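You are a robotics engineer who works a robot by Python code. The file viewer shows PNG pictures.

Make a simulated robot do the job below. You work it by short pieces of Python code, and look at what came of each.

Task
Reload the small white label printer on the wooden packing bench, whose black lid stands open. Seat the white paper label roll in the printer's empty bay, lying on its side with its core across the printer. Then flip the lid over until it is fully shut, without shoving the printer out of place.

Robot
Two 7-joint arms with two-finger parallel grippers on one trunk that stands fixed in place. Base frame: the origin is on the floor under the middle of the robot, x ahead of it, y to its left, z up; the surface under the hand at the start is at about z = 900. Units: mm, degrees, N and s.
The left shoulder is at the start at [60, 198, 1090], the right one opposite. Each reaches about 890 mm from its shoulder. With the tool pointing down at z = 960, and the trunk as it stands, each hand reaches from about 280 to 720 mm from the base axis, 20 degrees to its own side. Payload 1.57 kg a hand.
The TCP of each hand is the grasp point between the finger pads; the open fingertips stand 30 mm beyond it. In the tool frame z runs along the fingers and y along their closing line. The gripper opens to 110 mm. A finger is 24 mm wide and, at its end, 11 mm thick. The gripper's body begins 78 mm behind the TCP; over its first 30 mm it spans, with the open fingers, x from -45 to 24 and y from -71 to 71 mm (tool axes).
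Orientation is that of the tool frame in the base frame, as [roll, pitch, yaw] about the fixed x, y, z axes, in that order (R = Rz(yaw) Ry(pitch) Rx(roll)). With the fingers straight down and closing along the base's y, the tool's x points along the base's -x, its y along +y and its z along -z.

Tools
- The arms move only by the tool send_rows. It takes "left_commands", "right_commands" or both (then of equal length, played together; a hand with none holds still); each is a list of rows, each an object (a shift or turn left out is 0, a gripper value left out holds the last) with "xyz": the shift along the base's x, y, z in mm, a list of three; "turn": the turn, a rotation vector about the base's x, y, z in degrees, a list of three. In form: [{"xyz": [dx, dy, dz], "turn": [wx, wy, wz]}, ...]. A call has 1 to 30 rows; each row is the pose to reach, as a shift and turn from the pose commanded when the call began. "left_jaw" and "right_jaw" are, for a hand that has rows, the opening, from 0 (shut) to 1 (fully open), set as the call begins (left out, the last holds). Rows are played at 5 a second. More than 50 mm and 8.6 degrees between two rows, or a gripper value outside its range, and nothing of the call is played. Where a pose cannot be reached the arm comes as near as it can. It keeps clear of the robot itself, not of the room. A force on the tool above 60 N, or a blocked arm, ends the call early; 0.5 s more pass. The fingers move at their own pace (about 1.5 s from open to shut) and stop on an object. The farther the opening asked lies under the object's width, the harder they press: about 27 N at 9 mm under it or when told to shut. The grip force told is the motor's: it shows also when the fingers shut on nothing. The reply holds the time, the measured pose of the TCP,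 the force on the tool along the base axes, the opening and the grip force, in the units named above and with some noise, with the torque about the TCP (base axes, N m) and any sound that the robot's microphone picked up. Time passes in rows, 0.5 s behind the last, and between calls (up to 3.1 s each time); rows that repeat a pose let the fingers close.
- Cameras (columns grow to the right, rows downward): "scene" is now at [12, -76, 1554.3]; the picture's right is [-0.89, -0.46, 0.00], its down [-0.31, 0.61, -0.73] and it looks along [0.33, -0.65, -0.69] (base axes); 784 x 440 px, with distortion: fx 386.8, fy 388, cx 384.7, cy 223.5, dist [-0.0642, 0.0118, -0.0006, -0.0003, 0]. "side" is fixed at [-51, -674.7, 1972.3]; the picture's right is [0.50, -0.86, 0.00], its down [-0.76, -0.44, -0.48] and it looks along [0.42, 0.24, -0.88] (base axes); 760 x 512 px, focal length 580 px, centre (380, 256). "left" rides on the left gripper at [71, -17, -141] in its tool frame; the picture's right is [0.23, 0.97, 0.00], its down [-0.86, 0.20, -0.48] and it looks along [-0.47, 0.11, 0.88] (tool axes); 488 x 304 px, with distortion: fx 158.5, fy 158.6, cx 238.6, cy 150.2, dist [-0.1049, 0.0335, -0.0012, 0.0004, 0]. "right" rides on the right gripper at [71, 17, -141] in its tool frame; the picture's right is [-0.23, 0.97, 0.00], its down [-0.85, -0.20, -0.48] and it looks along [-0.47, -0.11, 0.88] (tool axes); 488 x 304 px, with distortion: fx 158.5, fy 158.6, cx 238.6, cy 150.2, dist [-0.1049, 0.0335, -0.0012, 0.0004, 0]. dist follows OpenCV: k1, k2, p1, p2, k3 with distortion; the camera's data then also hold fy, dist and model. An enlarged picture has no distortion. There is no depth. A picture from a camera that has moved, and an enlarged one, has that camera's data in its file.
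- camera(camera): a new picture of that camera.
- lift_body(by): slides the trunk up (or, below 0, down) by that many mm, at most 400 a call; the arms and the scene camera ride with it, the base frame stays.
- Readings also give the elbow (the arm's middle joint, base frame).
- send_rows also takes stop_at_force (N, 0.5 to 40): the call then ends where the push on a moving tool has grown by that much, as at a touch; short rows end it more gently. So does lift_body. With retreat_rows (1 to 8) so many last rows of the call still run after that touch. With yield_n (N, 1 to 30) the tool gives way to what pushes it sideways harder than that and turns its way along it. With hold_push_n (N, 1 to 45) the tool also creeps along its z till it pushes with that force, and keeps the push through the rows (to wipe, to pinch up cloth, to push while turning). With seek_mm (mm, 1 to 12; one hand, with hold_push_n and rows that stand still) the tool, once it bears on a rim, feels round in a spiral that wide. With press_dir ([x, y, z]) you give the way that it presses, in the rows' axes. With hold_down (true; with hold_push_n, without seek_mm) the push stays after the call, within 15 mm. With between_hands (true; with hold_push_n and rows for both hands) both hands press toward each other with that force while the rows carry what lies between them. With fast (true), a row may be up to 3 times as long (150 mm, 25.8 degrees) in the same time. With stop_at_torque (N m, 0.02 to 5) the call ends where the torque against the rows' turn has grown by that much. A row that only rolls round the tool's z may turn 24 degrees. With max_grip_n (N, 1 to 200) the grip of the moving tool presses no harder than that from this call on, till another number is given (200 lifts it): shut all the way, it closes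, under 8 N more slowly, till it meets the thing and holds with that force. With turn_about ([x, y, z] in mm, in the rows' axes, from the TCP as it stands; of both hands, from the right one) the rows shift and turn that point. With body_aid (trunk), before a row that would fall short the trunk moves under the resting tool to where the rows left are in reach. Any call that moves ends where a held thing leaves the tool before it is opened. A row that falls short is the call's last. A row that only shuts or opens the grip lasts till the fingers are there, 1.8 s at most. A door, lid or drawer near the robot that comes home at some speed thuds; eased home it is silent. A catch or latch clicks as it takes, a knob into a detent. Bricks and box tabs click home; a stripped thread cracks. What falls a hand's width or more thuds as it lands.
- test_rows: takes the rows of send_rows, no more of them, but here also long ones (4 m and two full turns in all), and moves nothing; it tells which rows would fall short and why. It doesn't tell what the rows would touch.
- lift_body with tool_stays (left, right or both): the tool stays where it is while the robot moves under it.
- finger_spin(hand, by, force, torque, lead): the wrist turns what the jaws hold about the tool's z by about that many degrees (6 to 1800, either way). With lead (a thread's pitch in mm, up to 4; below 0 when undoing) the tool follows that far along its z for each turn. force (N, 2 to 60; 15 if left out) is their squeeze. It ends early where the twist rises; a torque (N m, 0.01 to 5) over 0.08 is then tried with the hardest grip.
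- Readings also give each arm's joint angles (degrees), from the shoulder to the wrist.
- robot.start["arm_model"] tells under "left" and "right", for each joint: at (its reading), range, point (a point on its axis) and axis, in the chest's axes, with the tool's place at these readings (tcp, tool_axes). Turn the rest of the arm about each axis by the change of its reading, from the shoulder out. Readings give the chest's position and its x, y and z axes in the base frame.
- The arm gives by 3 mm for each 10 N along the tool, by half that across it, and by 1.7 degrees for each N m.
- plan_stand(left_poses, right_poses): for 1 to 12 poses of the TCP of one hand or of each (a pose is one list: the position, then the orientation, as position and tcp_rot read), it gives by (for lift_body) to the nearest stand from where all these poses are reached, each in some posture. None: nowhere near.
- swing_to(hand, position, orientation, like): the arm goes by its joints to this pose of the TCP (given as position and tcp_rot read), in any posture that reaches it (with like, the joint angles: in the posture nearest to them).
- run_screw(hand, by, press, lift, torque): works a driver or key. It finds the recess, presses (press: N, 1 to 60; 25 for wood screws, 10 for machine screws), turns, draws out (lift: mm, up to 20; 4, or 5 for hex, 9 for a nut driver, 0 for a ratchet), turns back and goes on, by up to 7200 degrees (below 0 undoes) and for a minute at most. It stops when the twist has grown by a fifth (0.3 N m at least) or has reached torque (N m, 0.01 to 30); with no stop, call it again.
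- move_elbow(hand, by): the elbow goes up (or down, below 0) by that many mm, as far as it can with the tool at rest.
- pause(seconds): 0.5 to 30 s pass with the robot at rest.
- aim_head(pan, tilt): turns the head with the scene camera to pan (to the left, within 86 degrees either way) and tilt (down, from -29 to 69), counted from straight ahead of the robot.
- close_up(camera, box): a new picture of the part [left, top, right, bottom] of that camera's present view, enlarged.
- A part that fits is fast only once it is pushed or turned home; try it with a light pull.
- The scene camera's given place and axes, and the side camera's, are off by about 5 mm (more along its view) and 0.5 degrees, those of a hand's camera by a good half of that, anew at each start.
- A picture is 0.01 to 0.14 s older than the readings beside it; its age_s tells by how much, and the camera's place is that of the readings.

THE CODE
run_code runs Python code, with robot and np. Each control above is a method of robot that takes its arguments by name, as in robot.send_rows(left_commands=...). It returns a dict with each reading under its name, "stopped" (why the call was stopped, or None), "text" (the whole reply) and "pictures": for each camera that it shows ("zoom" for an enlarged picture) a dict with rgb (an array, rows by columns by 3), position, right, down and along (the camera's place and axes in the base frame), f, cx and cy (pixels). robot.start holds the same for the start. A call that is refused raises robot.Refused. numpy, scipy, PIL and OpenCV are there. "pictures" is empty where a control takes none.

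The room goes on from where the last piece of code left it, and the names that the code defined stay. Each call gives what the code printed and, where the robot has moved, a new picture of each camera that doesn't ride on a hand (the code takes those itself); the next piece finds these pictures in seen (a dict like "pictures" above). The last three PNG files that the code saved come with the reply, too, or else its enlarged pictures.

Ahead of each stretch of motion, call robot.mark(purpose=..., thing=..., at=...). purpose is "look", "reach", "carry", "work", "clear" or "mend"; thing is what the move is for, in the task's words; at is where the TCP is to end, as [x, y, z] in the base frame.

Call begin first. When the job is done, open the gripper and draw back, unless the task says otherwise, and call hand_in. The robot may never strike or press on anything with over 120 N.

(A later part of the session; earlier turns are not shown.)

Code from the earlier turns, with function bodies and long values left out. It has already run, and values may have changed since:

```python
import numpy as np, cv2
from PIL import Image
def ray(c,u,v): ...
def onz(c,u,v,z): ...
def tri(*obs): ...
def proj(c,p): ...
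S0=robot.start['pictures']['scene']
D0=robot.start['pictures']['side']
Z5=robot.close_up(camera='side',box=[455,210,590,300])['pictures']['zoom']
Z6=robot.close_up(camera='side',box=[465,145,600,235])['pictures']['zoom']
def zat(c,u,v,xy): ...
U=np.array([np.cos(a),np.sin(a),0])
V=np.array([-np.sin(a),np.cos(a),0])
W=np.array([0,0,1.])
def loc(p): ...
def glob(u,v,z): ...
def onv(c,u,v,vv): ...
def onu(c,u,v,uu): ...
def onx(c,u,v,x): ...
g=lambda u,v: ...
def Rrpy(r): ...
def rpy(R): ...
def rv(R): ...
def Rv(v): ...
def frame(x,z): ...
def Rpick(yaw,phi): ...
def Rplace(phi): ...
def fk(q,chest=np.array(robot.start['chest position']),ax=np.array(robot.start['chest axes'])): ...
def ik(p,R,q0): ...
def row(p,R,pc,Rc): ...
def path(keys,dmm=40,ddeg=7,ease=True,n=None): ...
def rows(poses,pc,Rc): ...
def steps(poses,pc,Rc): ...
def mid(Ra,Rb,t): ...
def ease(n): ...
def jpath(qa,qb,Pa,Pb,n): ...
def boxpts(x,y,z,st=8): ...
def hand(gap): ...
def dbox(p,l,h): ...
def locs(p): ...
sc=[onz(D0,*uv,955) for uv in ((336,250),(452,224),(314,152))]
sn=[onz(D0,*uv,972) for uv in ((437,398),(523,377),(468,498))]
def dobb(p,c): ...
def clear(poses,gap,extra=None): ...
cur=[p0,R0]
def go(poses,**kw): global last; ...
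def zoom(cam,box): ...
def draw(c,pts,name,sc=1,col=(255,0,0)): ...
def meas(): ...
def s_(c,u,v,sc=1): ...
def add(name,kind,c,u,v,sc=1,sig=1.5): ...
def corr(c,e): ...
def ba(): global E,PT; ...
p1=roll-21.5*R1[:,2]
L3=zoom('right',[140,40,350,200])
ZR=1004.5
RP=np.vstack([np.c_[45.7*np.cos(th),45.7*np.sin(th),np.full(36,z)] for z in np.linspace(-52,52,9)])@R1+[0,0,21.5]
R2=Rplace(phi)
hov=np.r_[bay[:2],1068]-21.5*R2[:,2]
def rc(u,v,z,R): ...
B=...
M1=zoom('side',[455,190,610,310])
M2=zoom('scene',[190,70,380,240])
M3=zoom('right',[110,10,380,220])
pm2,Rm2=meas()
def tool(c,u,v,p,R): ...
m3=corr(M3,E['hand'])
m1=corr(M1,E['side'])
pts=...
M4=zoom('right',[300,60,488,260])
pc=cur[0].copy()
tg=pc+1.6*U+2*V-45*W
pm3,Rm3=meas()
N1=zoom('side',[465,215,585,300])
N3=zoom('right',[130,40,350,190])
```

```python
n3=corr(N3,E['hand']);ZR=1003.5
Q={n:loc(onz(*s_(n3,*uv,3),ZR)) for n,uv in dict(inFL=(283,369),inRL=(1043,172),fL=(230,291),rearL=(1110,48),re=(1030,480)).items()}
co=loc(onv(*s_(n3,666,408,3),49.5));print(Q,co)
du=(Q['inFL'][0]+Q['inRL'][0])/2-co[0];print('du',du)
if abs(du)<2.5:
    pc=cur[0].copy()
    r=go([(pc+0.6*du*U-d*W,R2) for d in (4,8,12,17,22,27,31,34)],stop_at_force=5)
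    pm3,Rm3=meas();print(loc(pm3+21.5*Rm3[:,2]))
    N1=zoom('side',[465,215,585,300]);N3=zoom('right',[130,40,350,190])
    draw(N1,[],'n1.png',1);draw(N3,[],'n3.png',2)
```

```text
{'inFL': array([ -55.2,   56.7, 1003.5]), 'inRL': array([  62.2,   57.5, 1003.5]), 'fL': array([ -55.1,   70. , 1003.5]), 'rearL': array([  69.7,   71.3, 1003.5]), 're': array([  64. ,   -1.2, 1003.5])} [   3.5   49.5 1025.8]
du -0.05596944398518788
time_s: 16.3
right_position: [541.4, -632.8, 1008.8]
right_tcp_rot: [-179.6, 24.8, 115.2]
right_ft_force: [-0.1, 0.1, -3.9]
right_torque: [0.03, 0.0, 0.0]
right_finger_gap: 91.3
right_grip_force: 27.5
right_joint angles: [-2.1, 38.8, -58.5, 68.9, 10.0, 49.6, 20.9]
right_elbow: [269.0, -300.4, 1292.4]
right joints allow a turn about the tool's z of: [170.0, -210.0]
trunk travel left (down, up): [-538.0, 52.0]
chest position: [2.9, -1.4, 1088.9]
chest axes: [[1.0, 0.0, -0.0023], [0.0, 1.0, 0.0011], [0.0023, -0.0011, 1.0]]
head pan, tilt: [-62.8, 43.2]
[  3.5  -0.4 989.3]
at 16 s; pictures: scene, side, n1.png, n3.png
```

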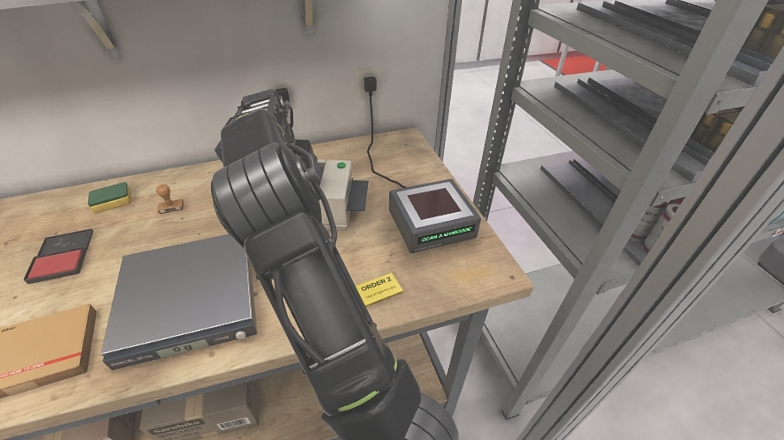

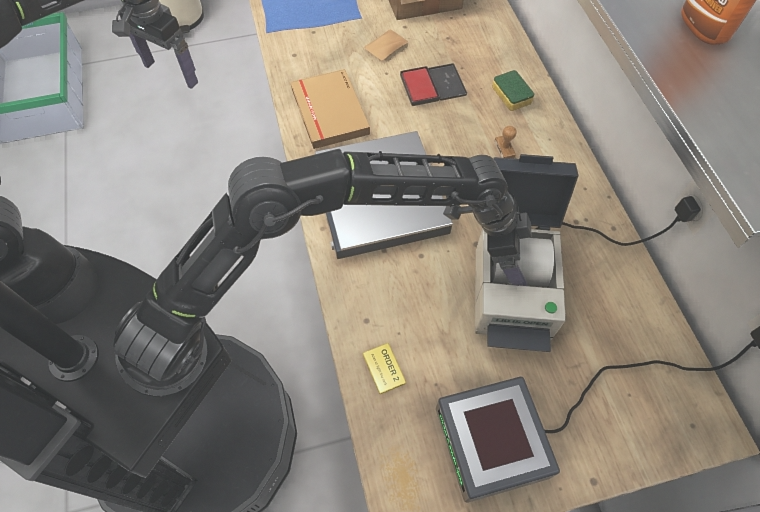

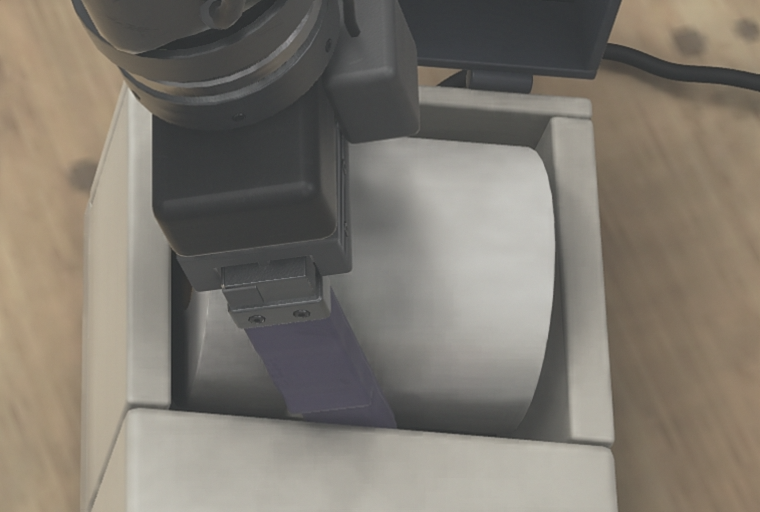

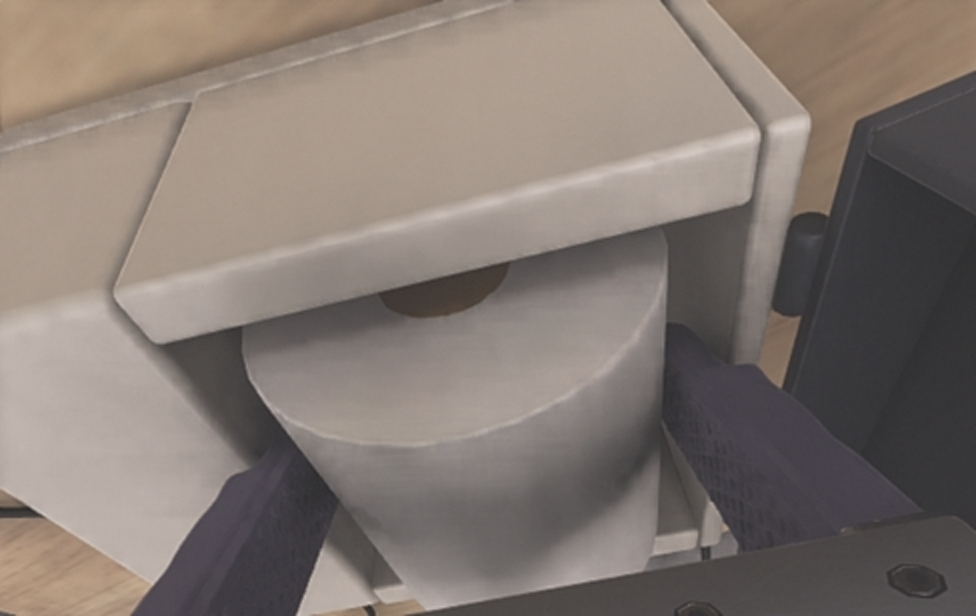

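```python
robot.mark(purpose='clear',thing='white paper label roll',at=cur[0].tolist())
r=go([(cur[0].copy(),R2)],right_jaw=0.86)
N1=zoom('side',[465,215,585,300]);N3=zoom('right',[130,40,350,190])
draw(N1,[],'n1.png',1);draw(N3,[],'n3.png',2)
N4=zoom('side',[480,148,590,200]);draw(N4,[],'n4.png',2)
```

```text
time_s: 17.1
right_position: [541.6, -633.1, 1009.1]
right_tcp_rot: [180.0, 24.9, 115.1]
right_ft_force: [1.5, -1.1, -1.1]
right_mean force: [0.42, -0.25, -2.88]
right_torque: [0.02, 0.01, 0.04]
right_finger_gap: 94.1
right_grip_force: 0.0
right_joint angles: [-2.0, 38.6, -58.4, 69.1, 10.1, 49.3, 20.8]
right_elbow: [269.1, -299.2, 1295.2]
right joints allow a turn about the tool's z of: [170.0, -210.0]
trunk travel left (down, up): [-538.0, 52.0]
chest position: [2.9, -1.2, 1088.9]
chest axes: [[1.0, 0.0, -0.0023], [0.0, 1.0, 0.0009], [0.0023, -0.0009, 1.0]]
head pan, tilt: [-62.8, 43.2]
at 17 s; pictures: scene, side, n1.png, n3.png, n4.png
```

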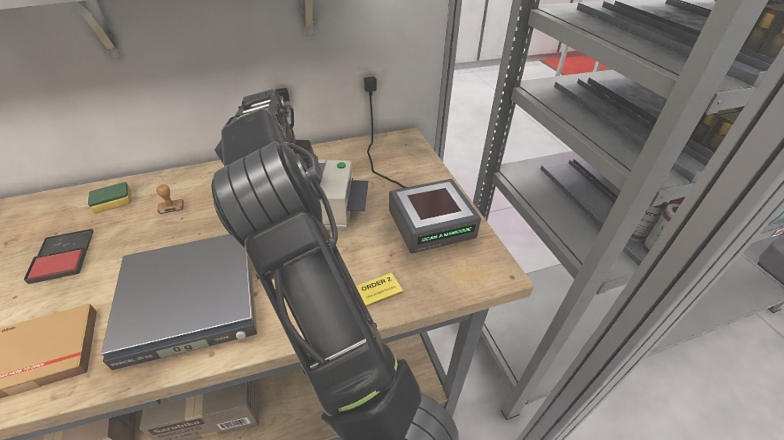

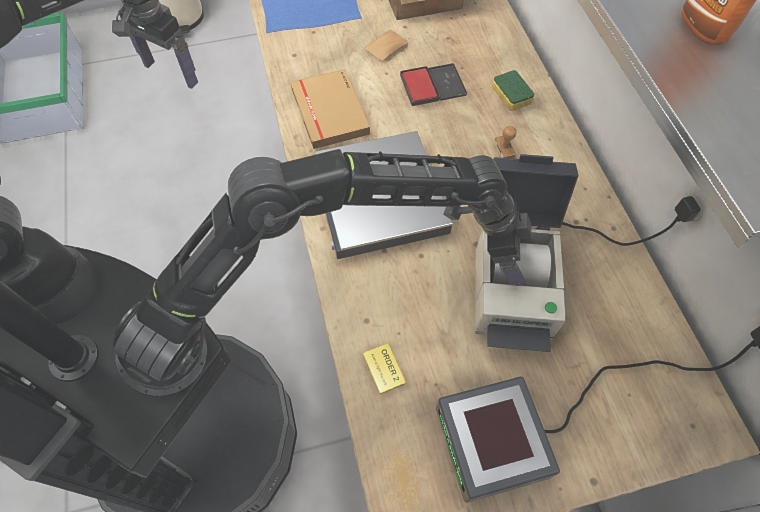

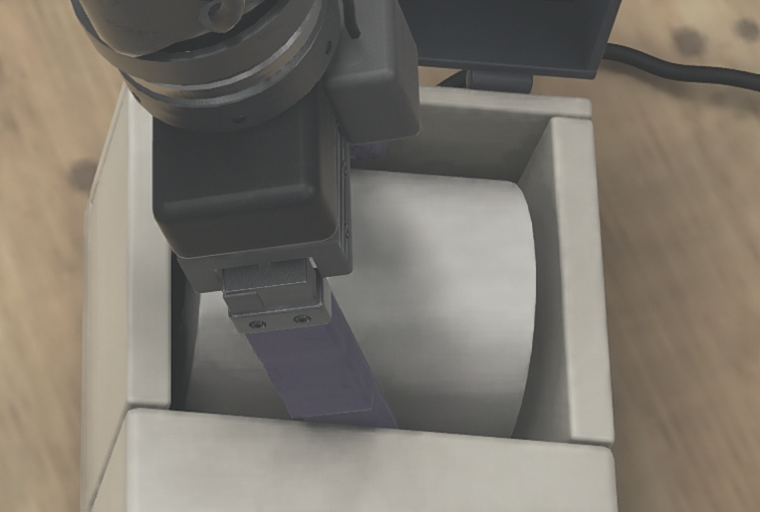

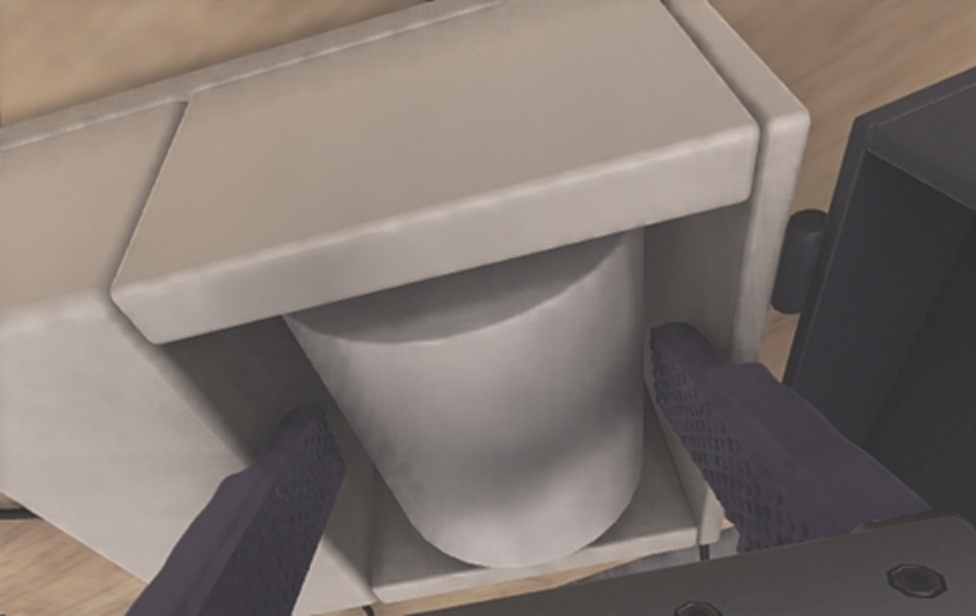

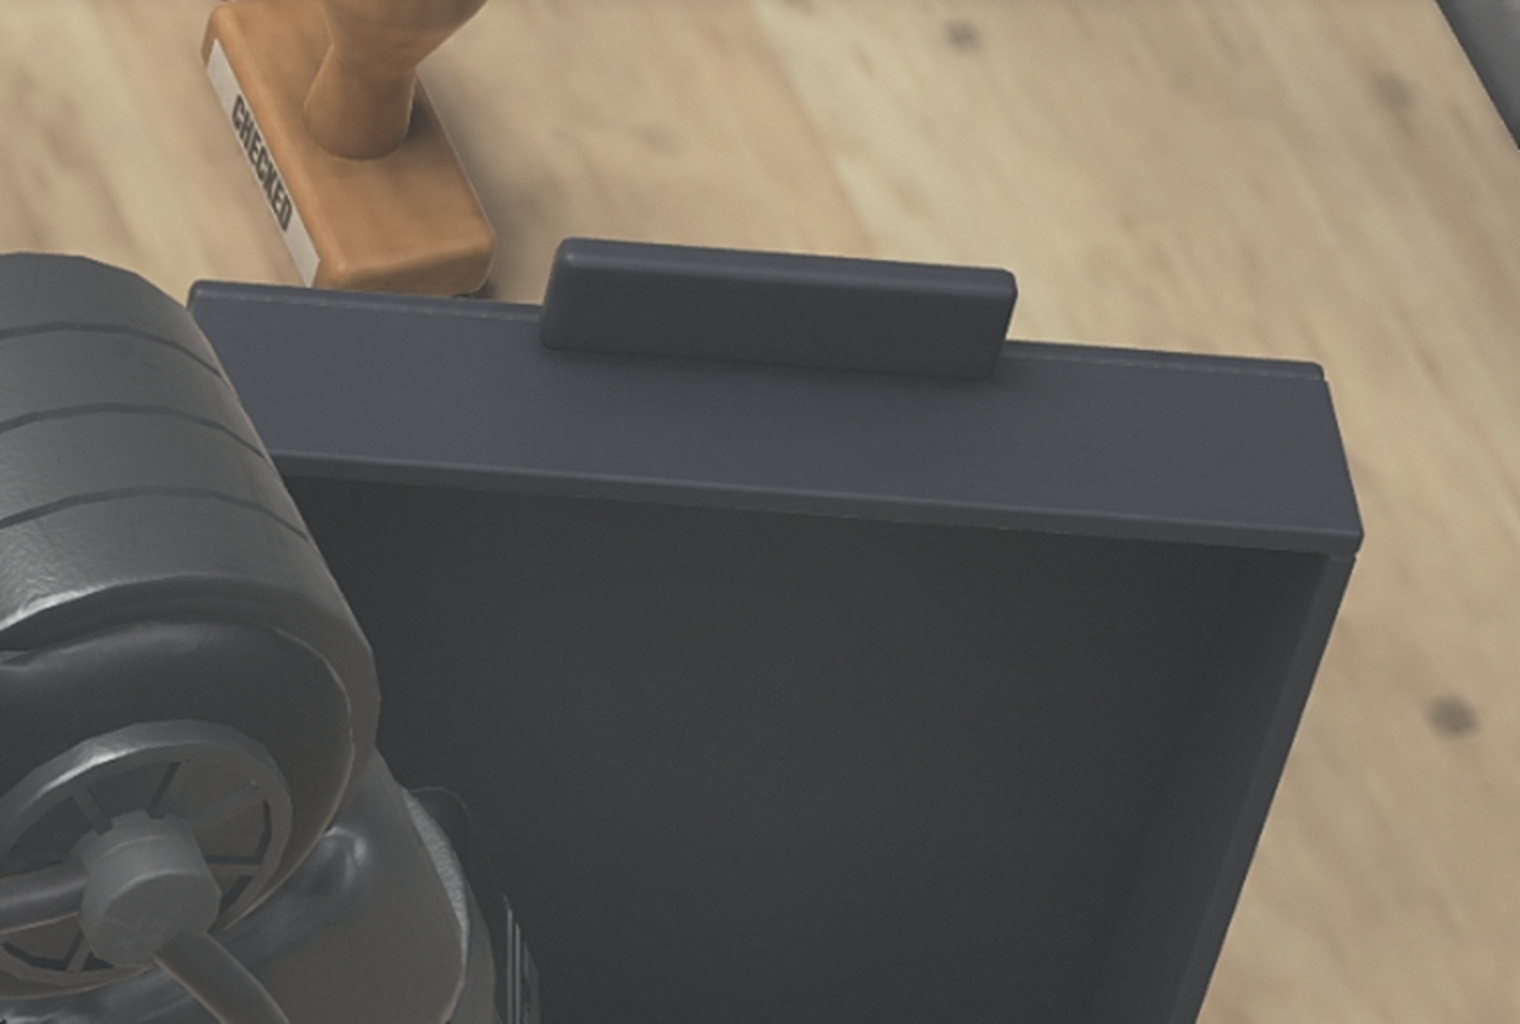

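```python
n4=corr(N4,E['side']);m4=corr(M4,E['hand']);n3=corr(N3,E['hand']);z5=corr(Z5,E['side']);z6=corr(Z6,E['side'])
T={}
for n,a_,b_ in (('baseL',(541,345),(978,356)),('baseR',(989,379),(726,544)),('topL',(560,262),(1100,440)),('topR',(1017,293),(795,603)),('rearL',(563,237),(1125,426))):
    p,e=tri(s_(n4,*a_,2),s_(m4,*b_,3));T[n]=loc(p);print(n,T[n],e)
p,e=tri((z6,167,140),s_(m4,1150,143,3));T['lidup']=loc(p);print(loc(p),e)
p,e=tri((z5,246,85),s_(n3,803,262,2));print('hinge',loc(p),e)
for n in ('lidlowL','lidbackL','lidtopL','lidupL'):T[n]=loc(PT[n])
d=T['lidupL']-T['lidlowL'];print('angle',np.degrees(np.arctan2(d[2],-d[0])))
HG=np.array([72.5,0,1004.])
a=np.radians(105);r_=np.array([-np.cos(a),0,np.sin(a)]);n_=np.array([np.sin(a),0,np.cos(a)])
for n,p in T.items():print(n,np.array([(p-HG)@r_,p[1],(p-HG)@n_]))
print('stamp',loc(tri((corr(D0,E['side']),509,131),(corr(seen['scene'],E['scene']),163,191))[0]))
print('shelf',[onz(D0,742,247,z) for z in (1300,1400,1500)], 'wall',onz(D0,758,454,901),onz(D0,511,0,901))
```

```text
baseL [ 135.    26.7 1126.1] [0.6, 0.6]
baseR [ 133.4  -31.8 1127.7] [0.3, 0.3]
topL [ 136.3   27.3 1141.4] [0.3, 0.3]
topR [ 137.3  -32.1 1141.2] [0.5, 0.5]
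rearL [ 141.7   26.4 1139.7] [0.2, 0.2]
[ 107.7   72.2 1132.8] [0.0, 0.0]
hinge [  74.1   41.8 1003.9] [0.3, 0.3]
angle 105.04620302496583
baseL [134.1  26.7  28.8]
baseR [135.3 -31.8  26.8]
topL [149.2  27.3  26.1]
topR [149.2 -32.1  27. ]
rearL [149.   26.4  31.7]
lidup [133.6  72.2   0.7]
lidlowL [ 4.8 72.   0.5]
lidbackL [ 4.6 72.  36.1]
lidtopL [133.2  72.1  37.1]
lidupL [132.5  72.    0.6]
stamp [353.7   9.  958.8]
shelf [array([ 524.6, -898.6, 1300. ]), array([ 439. , -865.3, 1400. ]), array([ 353.4, -832. , 1500. ])] wall [  450.6 -1159.1   901. ] [1347.4 -281.8  901. ]
at 17 s; pictures: none, as the robot has not moved
```

```python
HG=glob(73.3,-2.5,1003.8);beta=28
def lidax(ang):
    a=np.radians(ang);return -np.cos(a)*U+np.sin(a)*W,np.sin(a)*U+np.cos(a)*W
def fork(ang,back=0,dn=0,dr=0):
    r,n=lidax(ang);c,s=np.cos(np.radians(beta)),np.sin(np.radians(beta))
    R=frame(V*s-r*c,-V*c-r*s)
    corner=HG+(137+dr)*r+(28.4+dn)*n-4*V
    return corner-R@np.array([12,0,30+back]),R
def clear2(poses,gaps,angs):
    o=[]
    for (p,R),gp,an in zip(poses,gaps,angs):
        w=np.vstack(hand(gp))@R.T+p;l=locs(w);r,n=lidax(an);d=w-HG;q=np.c_[d@r,d@V,d@n]
        o.append([dobb(w,sc),dobb(w,sn),dbox(l,(-120,-78,900),(69,72,1003.5)),dbox(l,(-163,-62,900),(-118,56,972)),dbox(l,(-108,-63,1000),(-84,-39,1009)),dbox(q,(4.5,-75,0),(133.5,75,36)),dbox(q,(133,-30,26),(149.5,30,31)),w[:,2].min()-901])
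    return dict(zip(('scale','scanner','printer','tray','button','lid','tab','table'),np.array(o).min(0).round().tolist()))
pc=cur[0].copy()
UP=[(pc+d*W,R2) for d in (6,20,38,48)]
preF=fork(105,back=48);print(loc(preF[0]),loc(fork(105)[0]),loc(fork(0)[0]))
F=path([UP[-1],(glob(22,32,1135),mid(R2,preF[1],.4)),(glob(78,56,1178),mid(R2,preF[1],.78)),preF],dmm=26,ddeg=6.5)
n=len(F);gaps=np.clip(94-70*np.maximum(0,0.2*np.arange(1,n+1)-0.5),15,94)
print(steps(F,*UP[-1]),clear2(F,gaps,[105]*n),clear2(F,[15]*n,[105]*n))
angs=105-105*ease(22);ARC=[fork(x) for x in angs]
print(clear2([fork(105)]+ARC,[15]*23,np.r_[105,angs]))
al=UP[-1:]+F+[fork(105)]+ARC[1::2]+[fork(0,back=70)]
print(robot.test_rows(right_commands=rows(al,*cur))['text'])
q=np.array(last['right_joint angles'])
for p,R in al[::2]:
    q,e=ik(p,R,q);f=fk(q)[2];print(q,round(e,1),f[3],f[5])
def onwall(c,u,v):
    o,d=ray(c,u,v);nn=np.array([.70,-.714,0]);return o+d*((np.array([450.6,-1159,0])-o)@nn)/(d@nn)
print(onwall(S0,115,57),onwall(S0,310,35))
```

```text
[ 148.4   56.7 1174.4] [ 142.6   14.4 1152.6] [ -88.4   14.4 1032.2]
(11, np.float64(25.9), np.float64(5.3)) {'scale': 145.0, 'scanner': 176.0, 'printer': 29.0, 'tray': 89.0, 'button': 53.0, 'lid': 17.0, 'tab': 13.0, 'table': 131.0} {'scale': 157.0, 'scanner': 213.0, 'printer': 29.0, 'tray': 120.0, 'button': 82.0, 'lid': 18.0, 'tab': 13.0, 'table': 132.0}
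{'scale': 157.0, 'scanner': 52.0, 'printer': 5.0, 'tray': 6.0, 'button': 22.0, 'lid': 3.0, 'tab': 5.0, 'table': 69.0}
every row is in reach
[ -2.4  37.3 -59.4  63.2   9.1  56.3  21.2] 0.0 [ 262.7 -300.2 1301.6] [ 498.5 -539.6 1276.7]
[-10.2  35.3 -64.3  67.4   4.1  53.   23.8] 0.0 [ 253.8 -280.5 1317.7] [ 495.8 -513.8 1294.5]
[-24.2  35.1 -74.5  73.2  -3.6  48.2  29.2] 0.0 [ 243.2 -242.2 1336.2] [ 496.5 -463.7 1319. ]
[-35.3  40.8 -83.6  76.9  -8.9  43.7  35.7] 0.0 [ 247.7 -194.5 1336.5] [ 511.8 -403.4 1325.2]
[-37.5  49.4 -86.2  75.  -10.9  41.8  41.6] 0.0 [ 268.8 -159.4 1315.6] [ 543.7 -354.2 1312.3]
[-34.   56.7 -85.2  68.5 -10.8  42.6  45.8] 0.0 [ 295.1 -148.2 1285.6] [ 581.1 -326.2 1290.1]
[-24.3  59.2 -81.7  60.9  -9.2  41.2  45.5] 0.0 [ 318.7 -178.9 1259.8] [ 601.5 -362.  1262.8]
[-32.9  50.4 -86.3  78.   -5.9  26.1  49.9] 0.0 [ 280.3 -172.4 1306.4] [ 532.8 -393.9 1280.1]
[-41.3  37.1 -91.1  95.9  -2.3   6.7  52.7] 0.0 [ 223.4 -193.7 1353.2] [ 442.5 -435.9 1270.3]
[-45.9  19.5 -93.1 109.8  -3.9 -13.2  55.5] 0.0 [ 156.6 -254.1 1379.1] [ 361.2 -473.6 1225.8]
[-25.6  11.1 -78.6 118.6 -19.6 -35.6  78.3] 0.1 [ 135.6 -305.1 1371. ] [ 299.5 -502.1 1152.4]
[  1.6  26.  -62.8 121.  -21.3 -64.7 106.7] 0.0 [ 209.4 -325.4 1330.3] [ 265.5 -517.9 1059.6]
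[  4.9  22.  -62.2 133.8 -23.6 -78.4 106.1] 0.0 [ 188.1 -335.2 1337.1] [ 205.9 -477.5 1032.2]
[1016.1 -604.6 1229. ] [ 675.8 -938.2 1226.6]
at 17 s; pictures: scene, side
```

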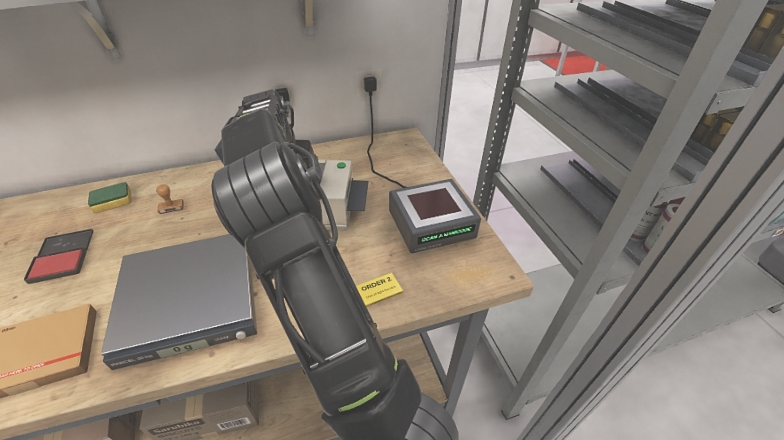

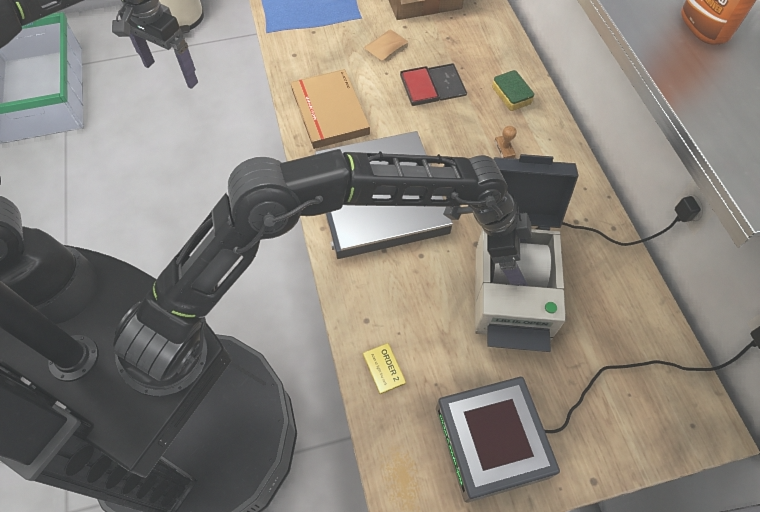

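```python
robot.mark(purpose='clear',thing='white paper label roll',at=UP[-1][0].tolist())
r=go(UP)
if r['stopped'] is None and np.linalg.norm(r['right_ft_force'])<4:
    robot.mark(purpose='reach',thing="printer's black lid",at=fork(105)[0].tolist())
    r=go(F,right_jaw=15/110)
pm4,Rm4=meas()
O1=zoom('side',[450,120,620,350]);O3=zoom('right',[130,30,350,190])
tp=lambda p,R:[p+R@np.array([x,y,30]) for x in (12,-12) for y in (8.5,-8.5)]
pts=tp(pm4,Rm4)+tp(*fork(105))
draw(corr(O1,E['side']),pts,'o1.png',2);draw(corr(O3,E['hand']),pts,'o3.png',2)
```

```text
time_s: 18.5
right_position: [541.4, -632.7, 1058.4]
right_tcp_rot: [180.0, 24.9, 115.1]
right_ft_force: [-0.8, -0.4, -0.9]
right_torque: [0.0, 0.0, -0.02]
right_finger_gap: 94.4
right_grip_force: 0.1
right_joint angles: [-2.8, 36.6, -59.3, 63.6, 8.6, 56.3, 21.1]
right_elbow: [261.1, -299.8, 1304.7]
right joints allow a turn about the tool's z of: [170.0, -210.0]
trunk travel left (down, up): [-538.0, 52.0]
chest position: [2.5, -1.0, 1088.9]
chest axes: [[1.0, -0.0001, -0.002], [0.0001, 1.0, 0.0007], [0.002, -0.0007, 1.0]]
head pan, tilt: [-62.8, 43.2]
time_s: 21.6
right_position: [651.2, -528.3, 1175.7]
right_tcp_rot: [-150.4, 58.6, 141.0]
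right_ft_force: [0.6, -0.1, 0.1]
right_torque: [0.03, 0.04, 0.01]
right_finger_gap: 14.5
right_grip_force: 0.1
right_joint angles: [-33.7, 56.6, -83.8, 67.8, -13.8, 42.7, 48.2]
right_elbow: [291.8, -147.6, 1283.4]
right joints allow a turn about the tool's z of: [150.0, -240.0]
trunk travel left (down, up): [-538.0, 52.0]
chest position: [1.9, -0.2, 1089.2]
chest axes: [[1.0, 0.0, -0.0022], [0.0, 1.0, 0.0002], [0.0022, -0.0002, 1.0]]
head pan, tilt: [-62.8, 43.2]
at 22 s; pictures: scene, side, o1.png, o3.png
```

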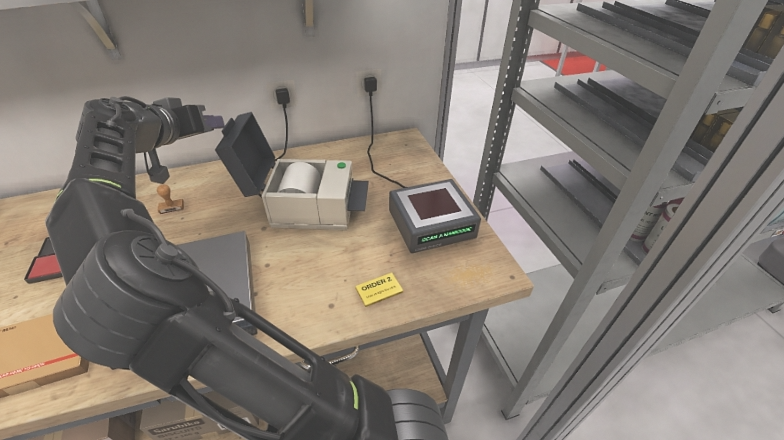

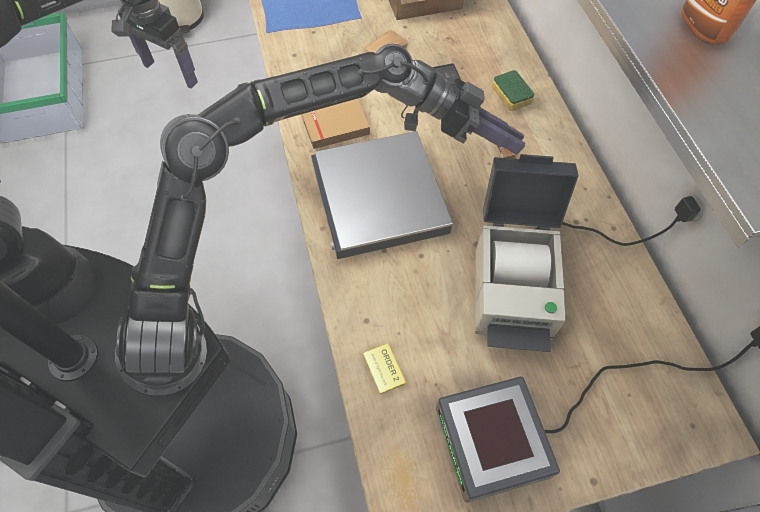

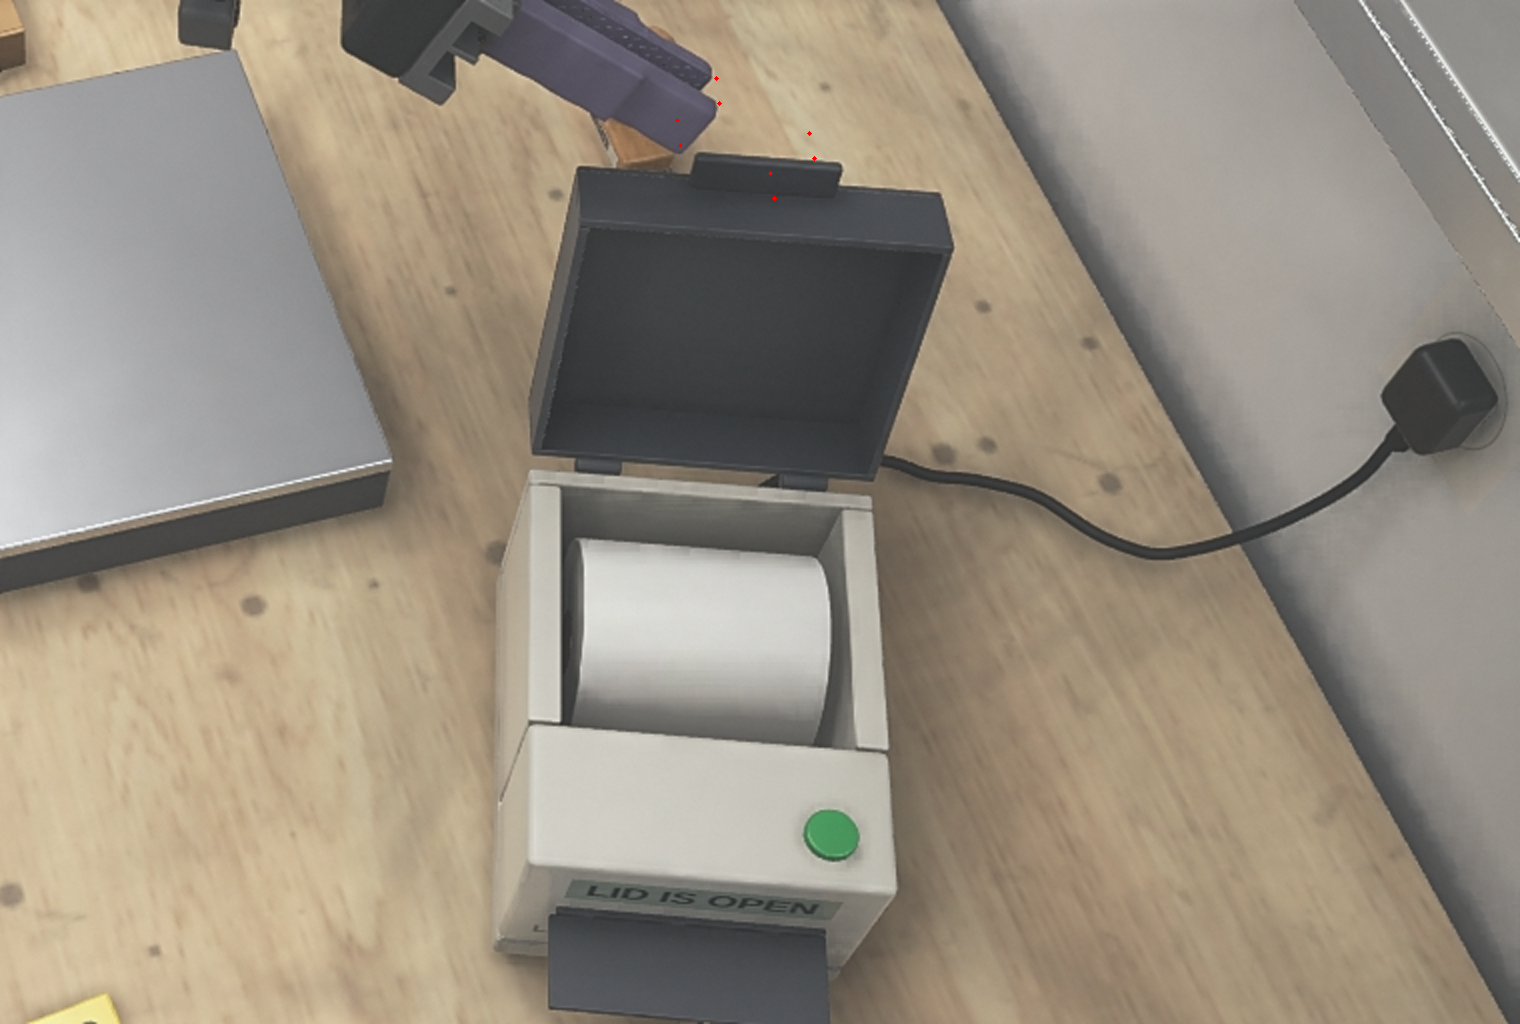

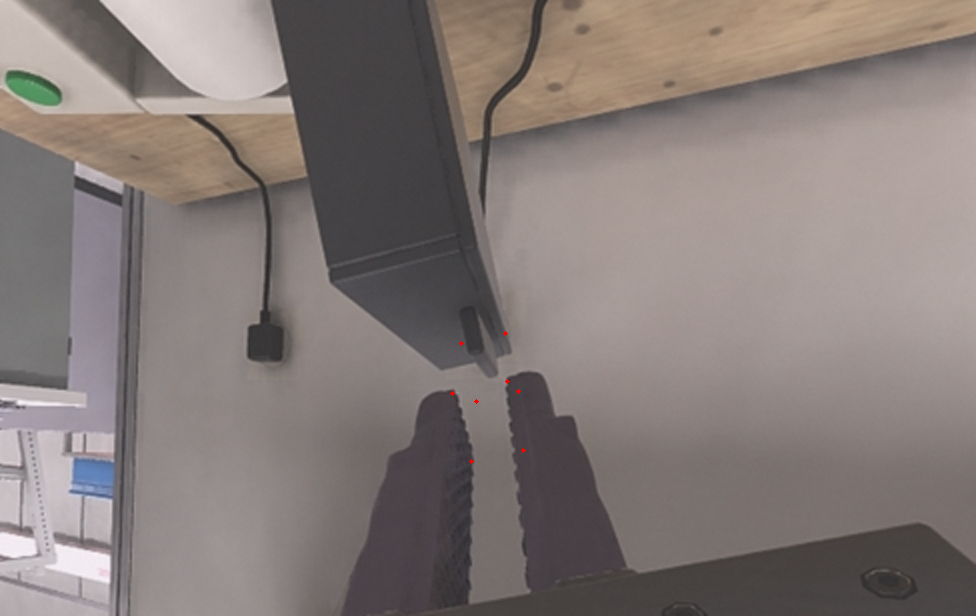

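```python
def fork2(ang,dn=0,dr=0,back=0):
    s=np.clip((75-ang)/75,0,1);s=s*s*(3-2*s)
    p,R=fork(ang,dn=dn-2.5*s,dr=dr);tip=p+30*R[:,2];R=Rv(13*s*R[:,0]*SG)@R
    return tip-(30+back)*R[:,2],R
SG=1
if fork2(0)[1][2,2]>0:SG=-1
A1=[fork2(x) for x in (103.5,101.5,99.5,97.5)]
angs=97.5-(97.5-6)*ease(18);A2=[fork2(x) for x in angs]
print(fork2(0)[1][:,2],clear2(A2+[fork2(0)],[14.5]*19,np.r_[angs,0]),steps(A2,*A1[-1]))
t=robot.test_rows(right_commands=rows([fork(105)]+A1+A2+[fork2(0),fork2(0,back=70)],*cur))['text'];print(t)
if 'every row' in t:
    r=go([fork(105,back=b) for b in (40,24,8,0)])
    if r['stopped'] is None and np.linalg.norm(r['right_ft_force'])<3:
        robot.mark(purpose='work',thing="printer's black lid",at=fork2(0)[0].tolist())
        r=go(A1,stop_at_force=7)
    O1=zoom('side',[470,130,610,240]);O3=zoom('right',[170,70,320,170]);O2=zoom('scene',[190,90,380,240])
    draw(O1,[],'o1.png',1);draw(O2,[],'o2.png',1);draw(O3,[],'o3.png',2)
```

```text
[ 0.8 -0.6 -0.2] {'scale': 175.0, 'scanner': 73.0, 'printer': 8.0, 'tray': 28.0, 'button': 25.0, 'lid': 2.0, 'tab': 1.0, 'table': 93.0} (18, np.float64(16.2), np.float64(5.6))
every row is in reach
time_s: 22.9
right_position: [664.4, -570.2, 1154.9]
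right_tcp_rot: [-150.4, 58.6, 141.0]
right_ft_force: [0.6, -0.9, 0.0]
right_torque: [-0.01, 0.01, -0.03]
right_finger_gap: 14.5
right_grip_force: 0.0
right_joint angles: [-24.7, 57.6, -80.2, 61.7, -12.4, 40.9, 47.0]
right_elbow: [313.7, -180.2, 1265.8]
right joints allow a turn about the tool's z of: [150.0, -240.0]
trunk travel left (down, up): [-538.0, 52.0]
chest position: [2.0, -0.2, 1089.2]
chest axes: [[1.0, 0.0, -0.0023], [0.0, 1.0, 0.0002], [0.0023, -0.0002, 1.0]]
head pan, tilt: [-62.8, 43.2]
time_s: 24.1
right_position: [645.8, -577.4, 1162.6]
right_tcp_rot: [-164.7, 61.2, 128.7]
right_ft_force: [-0.1, 0.8, -0.2]
right_torque: [0.01, 0.02, 0.03]
right_finger_gap: 14.6
right_grip_force: 0.5
right_joint angles: [-29.2, 53.3, -82.5, 70.4, -11.5, 33.6, 49.9]
right_elbow: [296.3, -173.5, 1289.6]
right joints allow a turn about the tool's z of: [160.0, -250.0]
trunk travel left (down, up): [-538.0, 52.0]
chest position: [1.8, -0.4, 1089.2]
chest axes: [[1.0, 0.0, -0.0021], [0.0, 1.0, 0.0003], [0.0021, -0.0003, 1.0]]
head pan, tilt: [-62.8, 43.2]
at 24 s; pictures: scene, side, o1.png, o2.png, o3.png
```

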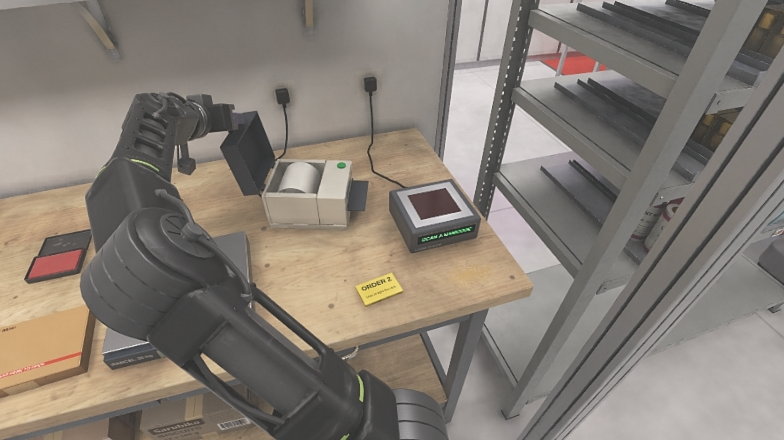

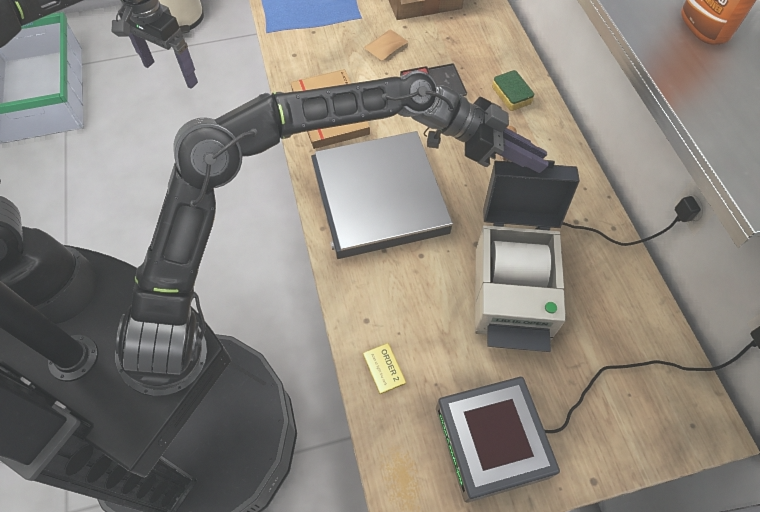

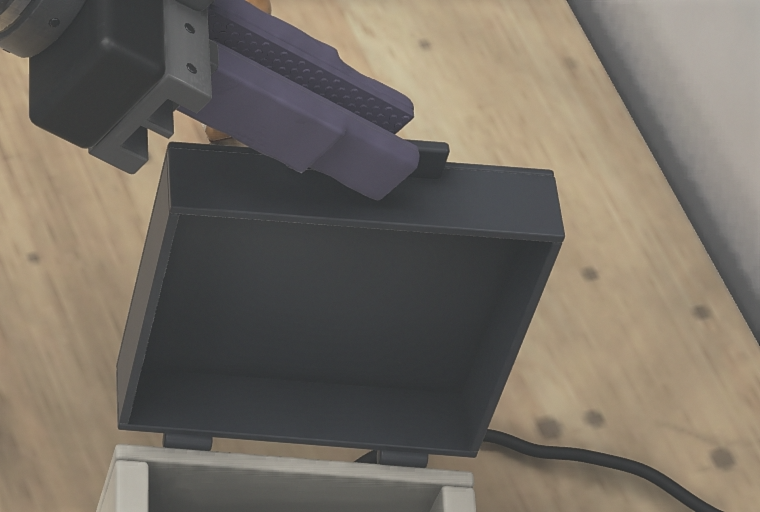

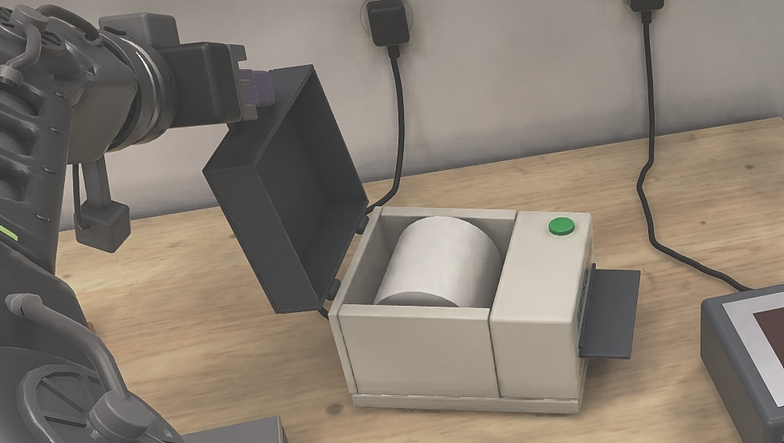

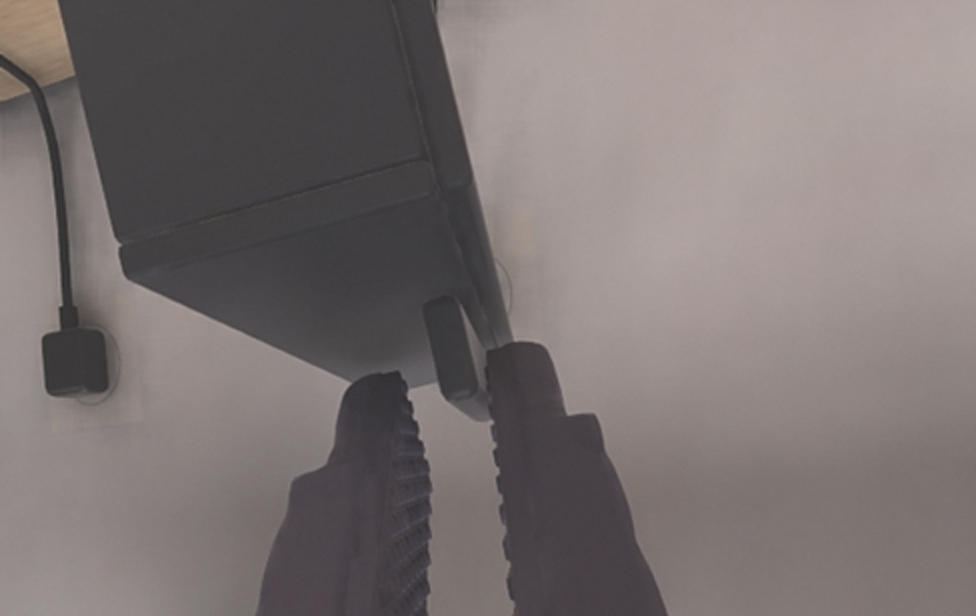

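```python
pm5,Rm5=meas();err=pm5-cur[0];print('err',err@U,err@V,err[2])
off=-1.5*W
A2o=[(p+off*min(1,(i+1)/3),R) for i,(p,R) in enumerate(A2)]
r=go(A2o)
pm5,Rm5=meas();print(loc(pm5+Rm5@np.array([12,0,30])),loc(fork2(6)[0]+fork2(6)[1]@np.array([12,0,30])))
O1=zoom('side',[440,200,610,360]);O3=zoom('right',[130,40,350,190]);O2=zoom('scene',[230,120,400,250])
draw(O1,[],'o1.png',1);draw(O2,[],'o2.png',1);draw(O3,[],'o3.png',2)
```

```text
err -0.928896263283664 0.5388133364044045 2.210616550653185
time_s: 28.2
right_position: [459.1, -665.6, 1052.2]
right_tcp_rot: [105.3, 5.4, 52.8]
right_ft_force: [0.5, -0.3, -0.3]
right_torque: [-0.02, 0.0, 0.01]
right_finger_gap: 14.6
right_grip_force: 0.3
right_joint angles: [-5.5, 12.7, -64.1, 119.7, -27.3, -39.6, 101.7]
right_elbow: [143.9, -320.8, 1360.8]
right joints allow a turn about the tool's z of: [80.0, -360.0]
trunk travel left (down, up): [-538.0, 52.0]
chest position: [1.3, -0.4, 1090.1]
chest axes: [[1.0, 0.0, -0.0015], [0.0, 1.0, 0.0009], [0.0015, -0.0009, 1.0]]
head pan, tilt: [-62.8, 43.2]
[ -61.4   -6.8 1043.2] [ -60.2   -6.5 1043.9]
at 28 s; pictures: scene, side, o1.png, o2.png, o3.png
```

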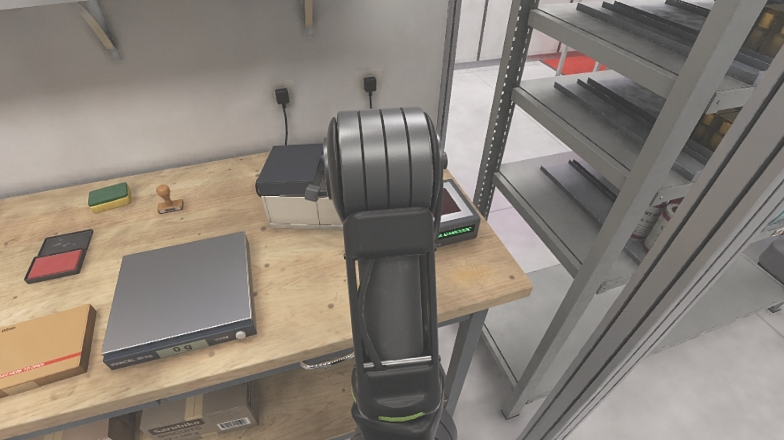

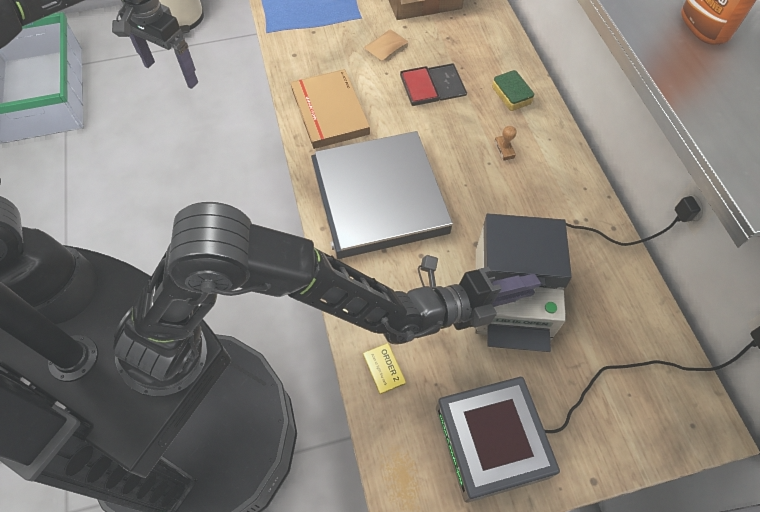

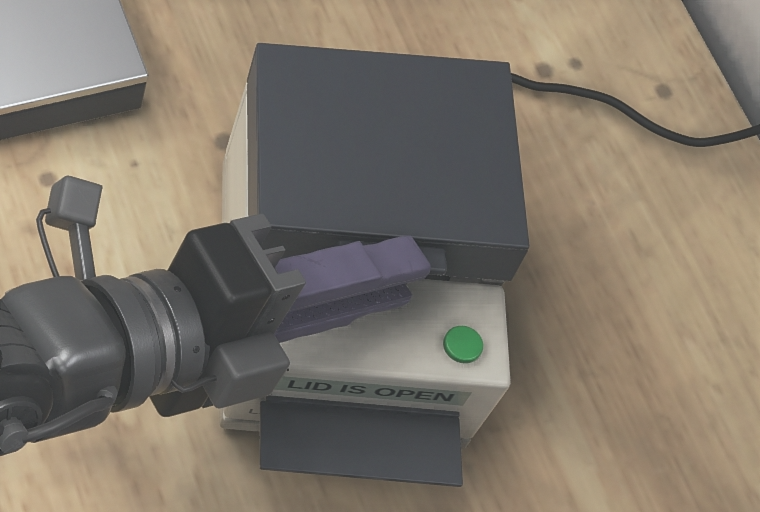

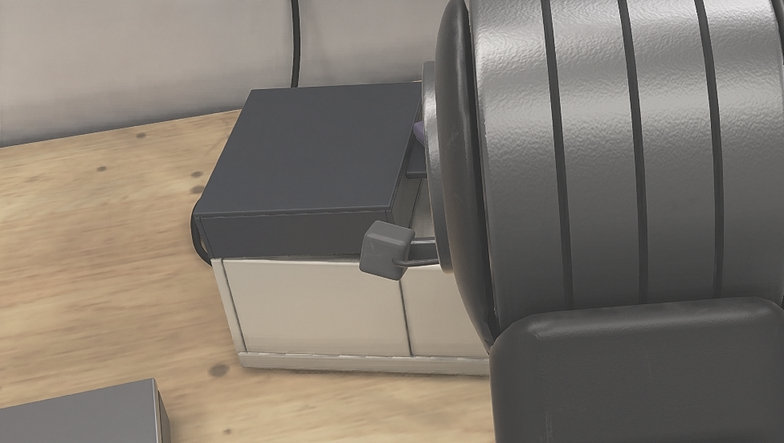

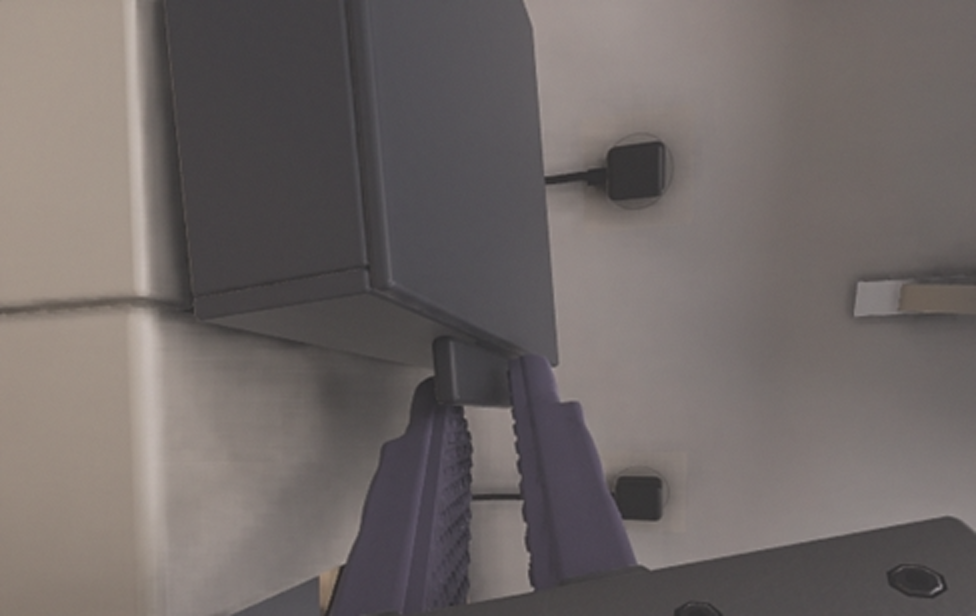

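```python
A3=[fork2(4.3),fork2(2.7),fork2(1.3),fork2(0),fork2(0,dn=-1.5),fork2(0,dn=-2.8),fork2(0,dn=-4)]
r=go([(p+off,R) for p,R in A3],stop_at_force=6)
pm5,Rm5=meas();print(loc(pm5+Rm5@np.array([12,0,30])))
O1=zoom('side',[440,200,610,360]);O3=zoom('right',[130,40,350,190]);O2=zoom('scene',[230,120,400,250])
draw(O1,[],'o1.png',1);draw(O2,[],'o2.png',1);draw(O3,[],'o3.png',2)
```

```text
time_s: 30.3
right_position: [455.2, -667.9, 1035.8]
right_tcp_rot: [102.6, 0.1, 52.8]
right_ft_force: [0.0, 0.0, 2.0]
right_torque: [-0.01, -0.03, -0.01]
right_finger_gap: 15.0
right_grip_force: 0.7
right_joint angles: [1.8, 17.8, -60.4, 120.1, -28.6, -48.9, 110.5]
right_elbow: [174.4, -329.4, 1347.2]
right joints allow a turn about the tool's z of: [70.0, -360.0]
trunk travel left (down, up): [-538.0, 52.0]
chest position: [1.2, -0.2, 1090.1]
chest axes: [[1.0, 0.0, -0.0014], [0.0, 1.0, 0.0007], [0.0014, -0.0007, 1.0]]
head pan, tilt: [-62.8, 43.2]
heard: thud
stopped in row 7 (right hand): the force on the tool changed by as much as was asked; the commanded pose now lies on the row's line, as far along as the tool got
[ -65.1   -7.2 1029.2]
at 30 s; pictures: scene, side, o1.png, o2.png, o3.png
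```

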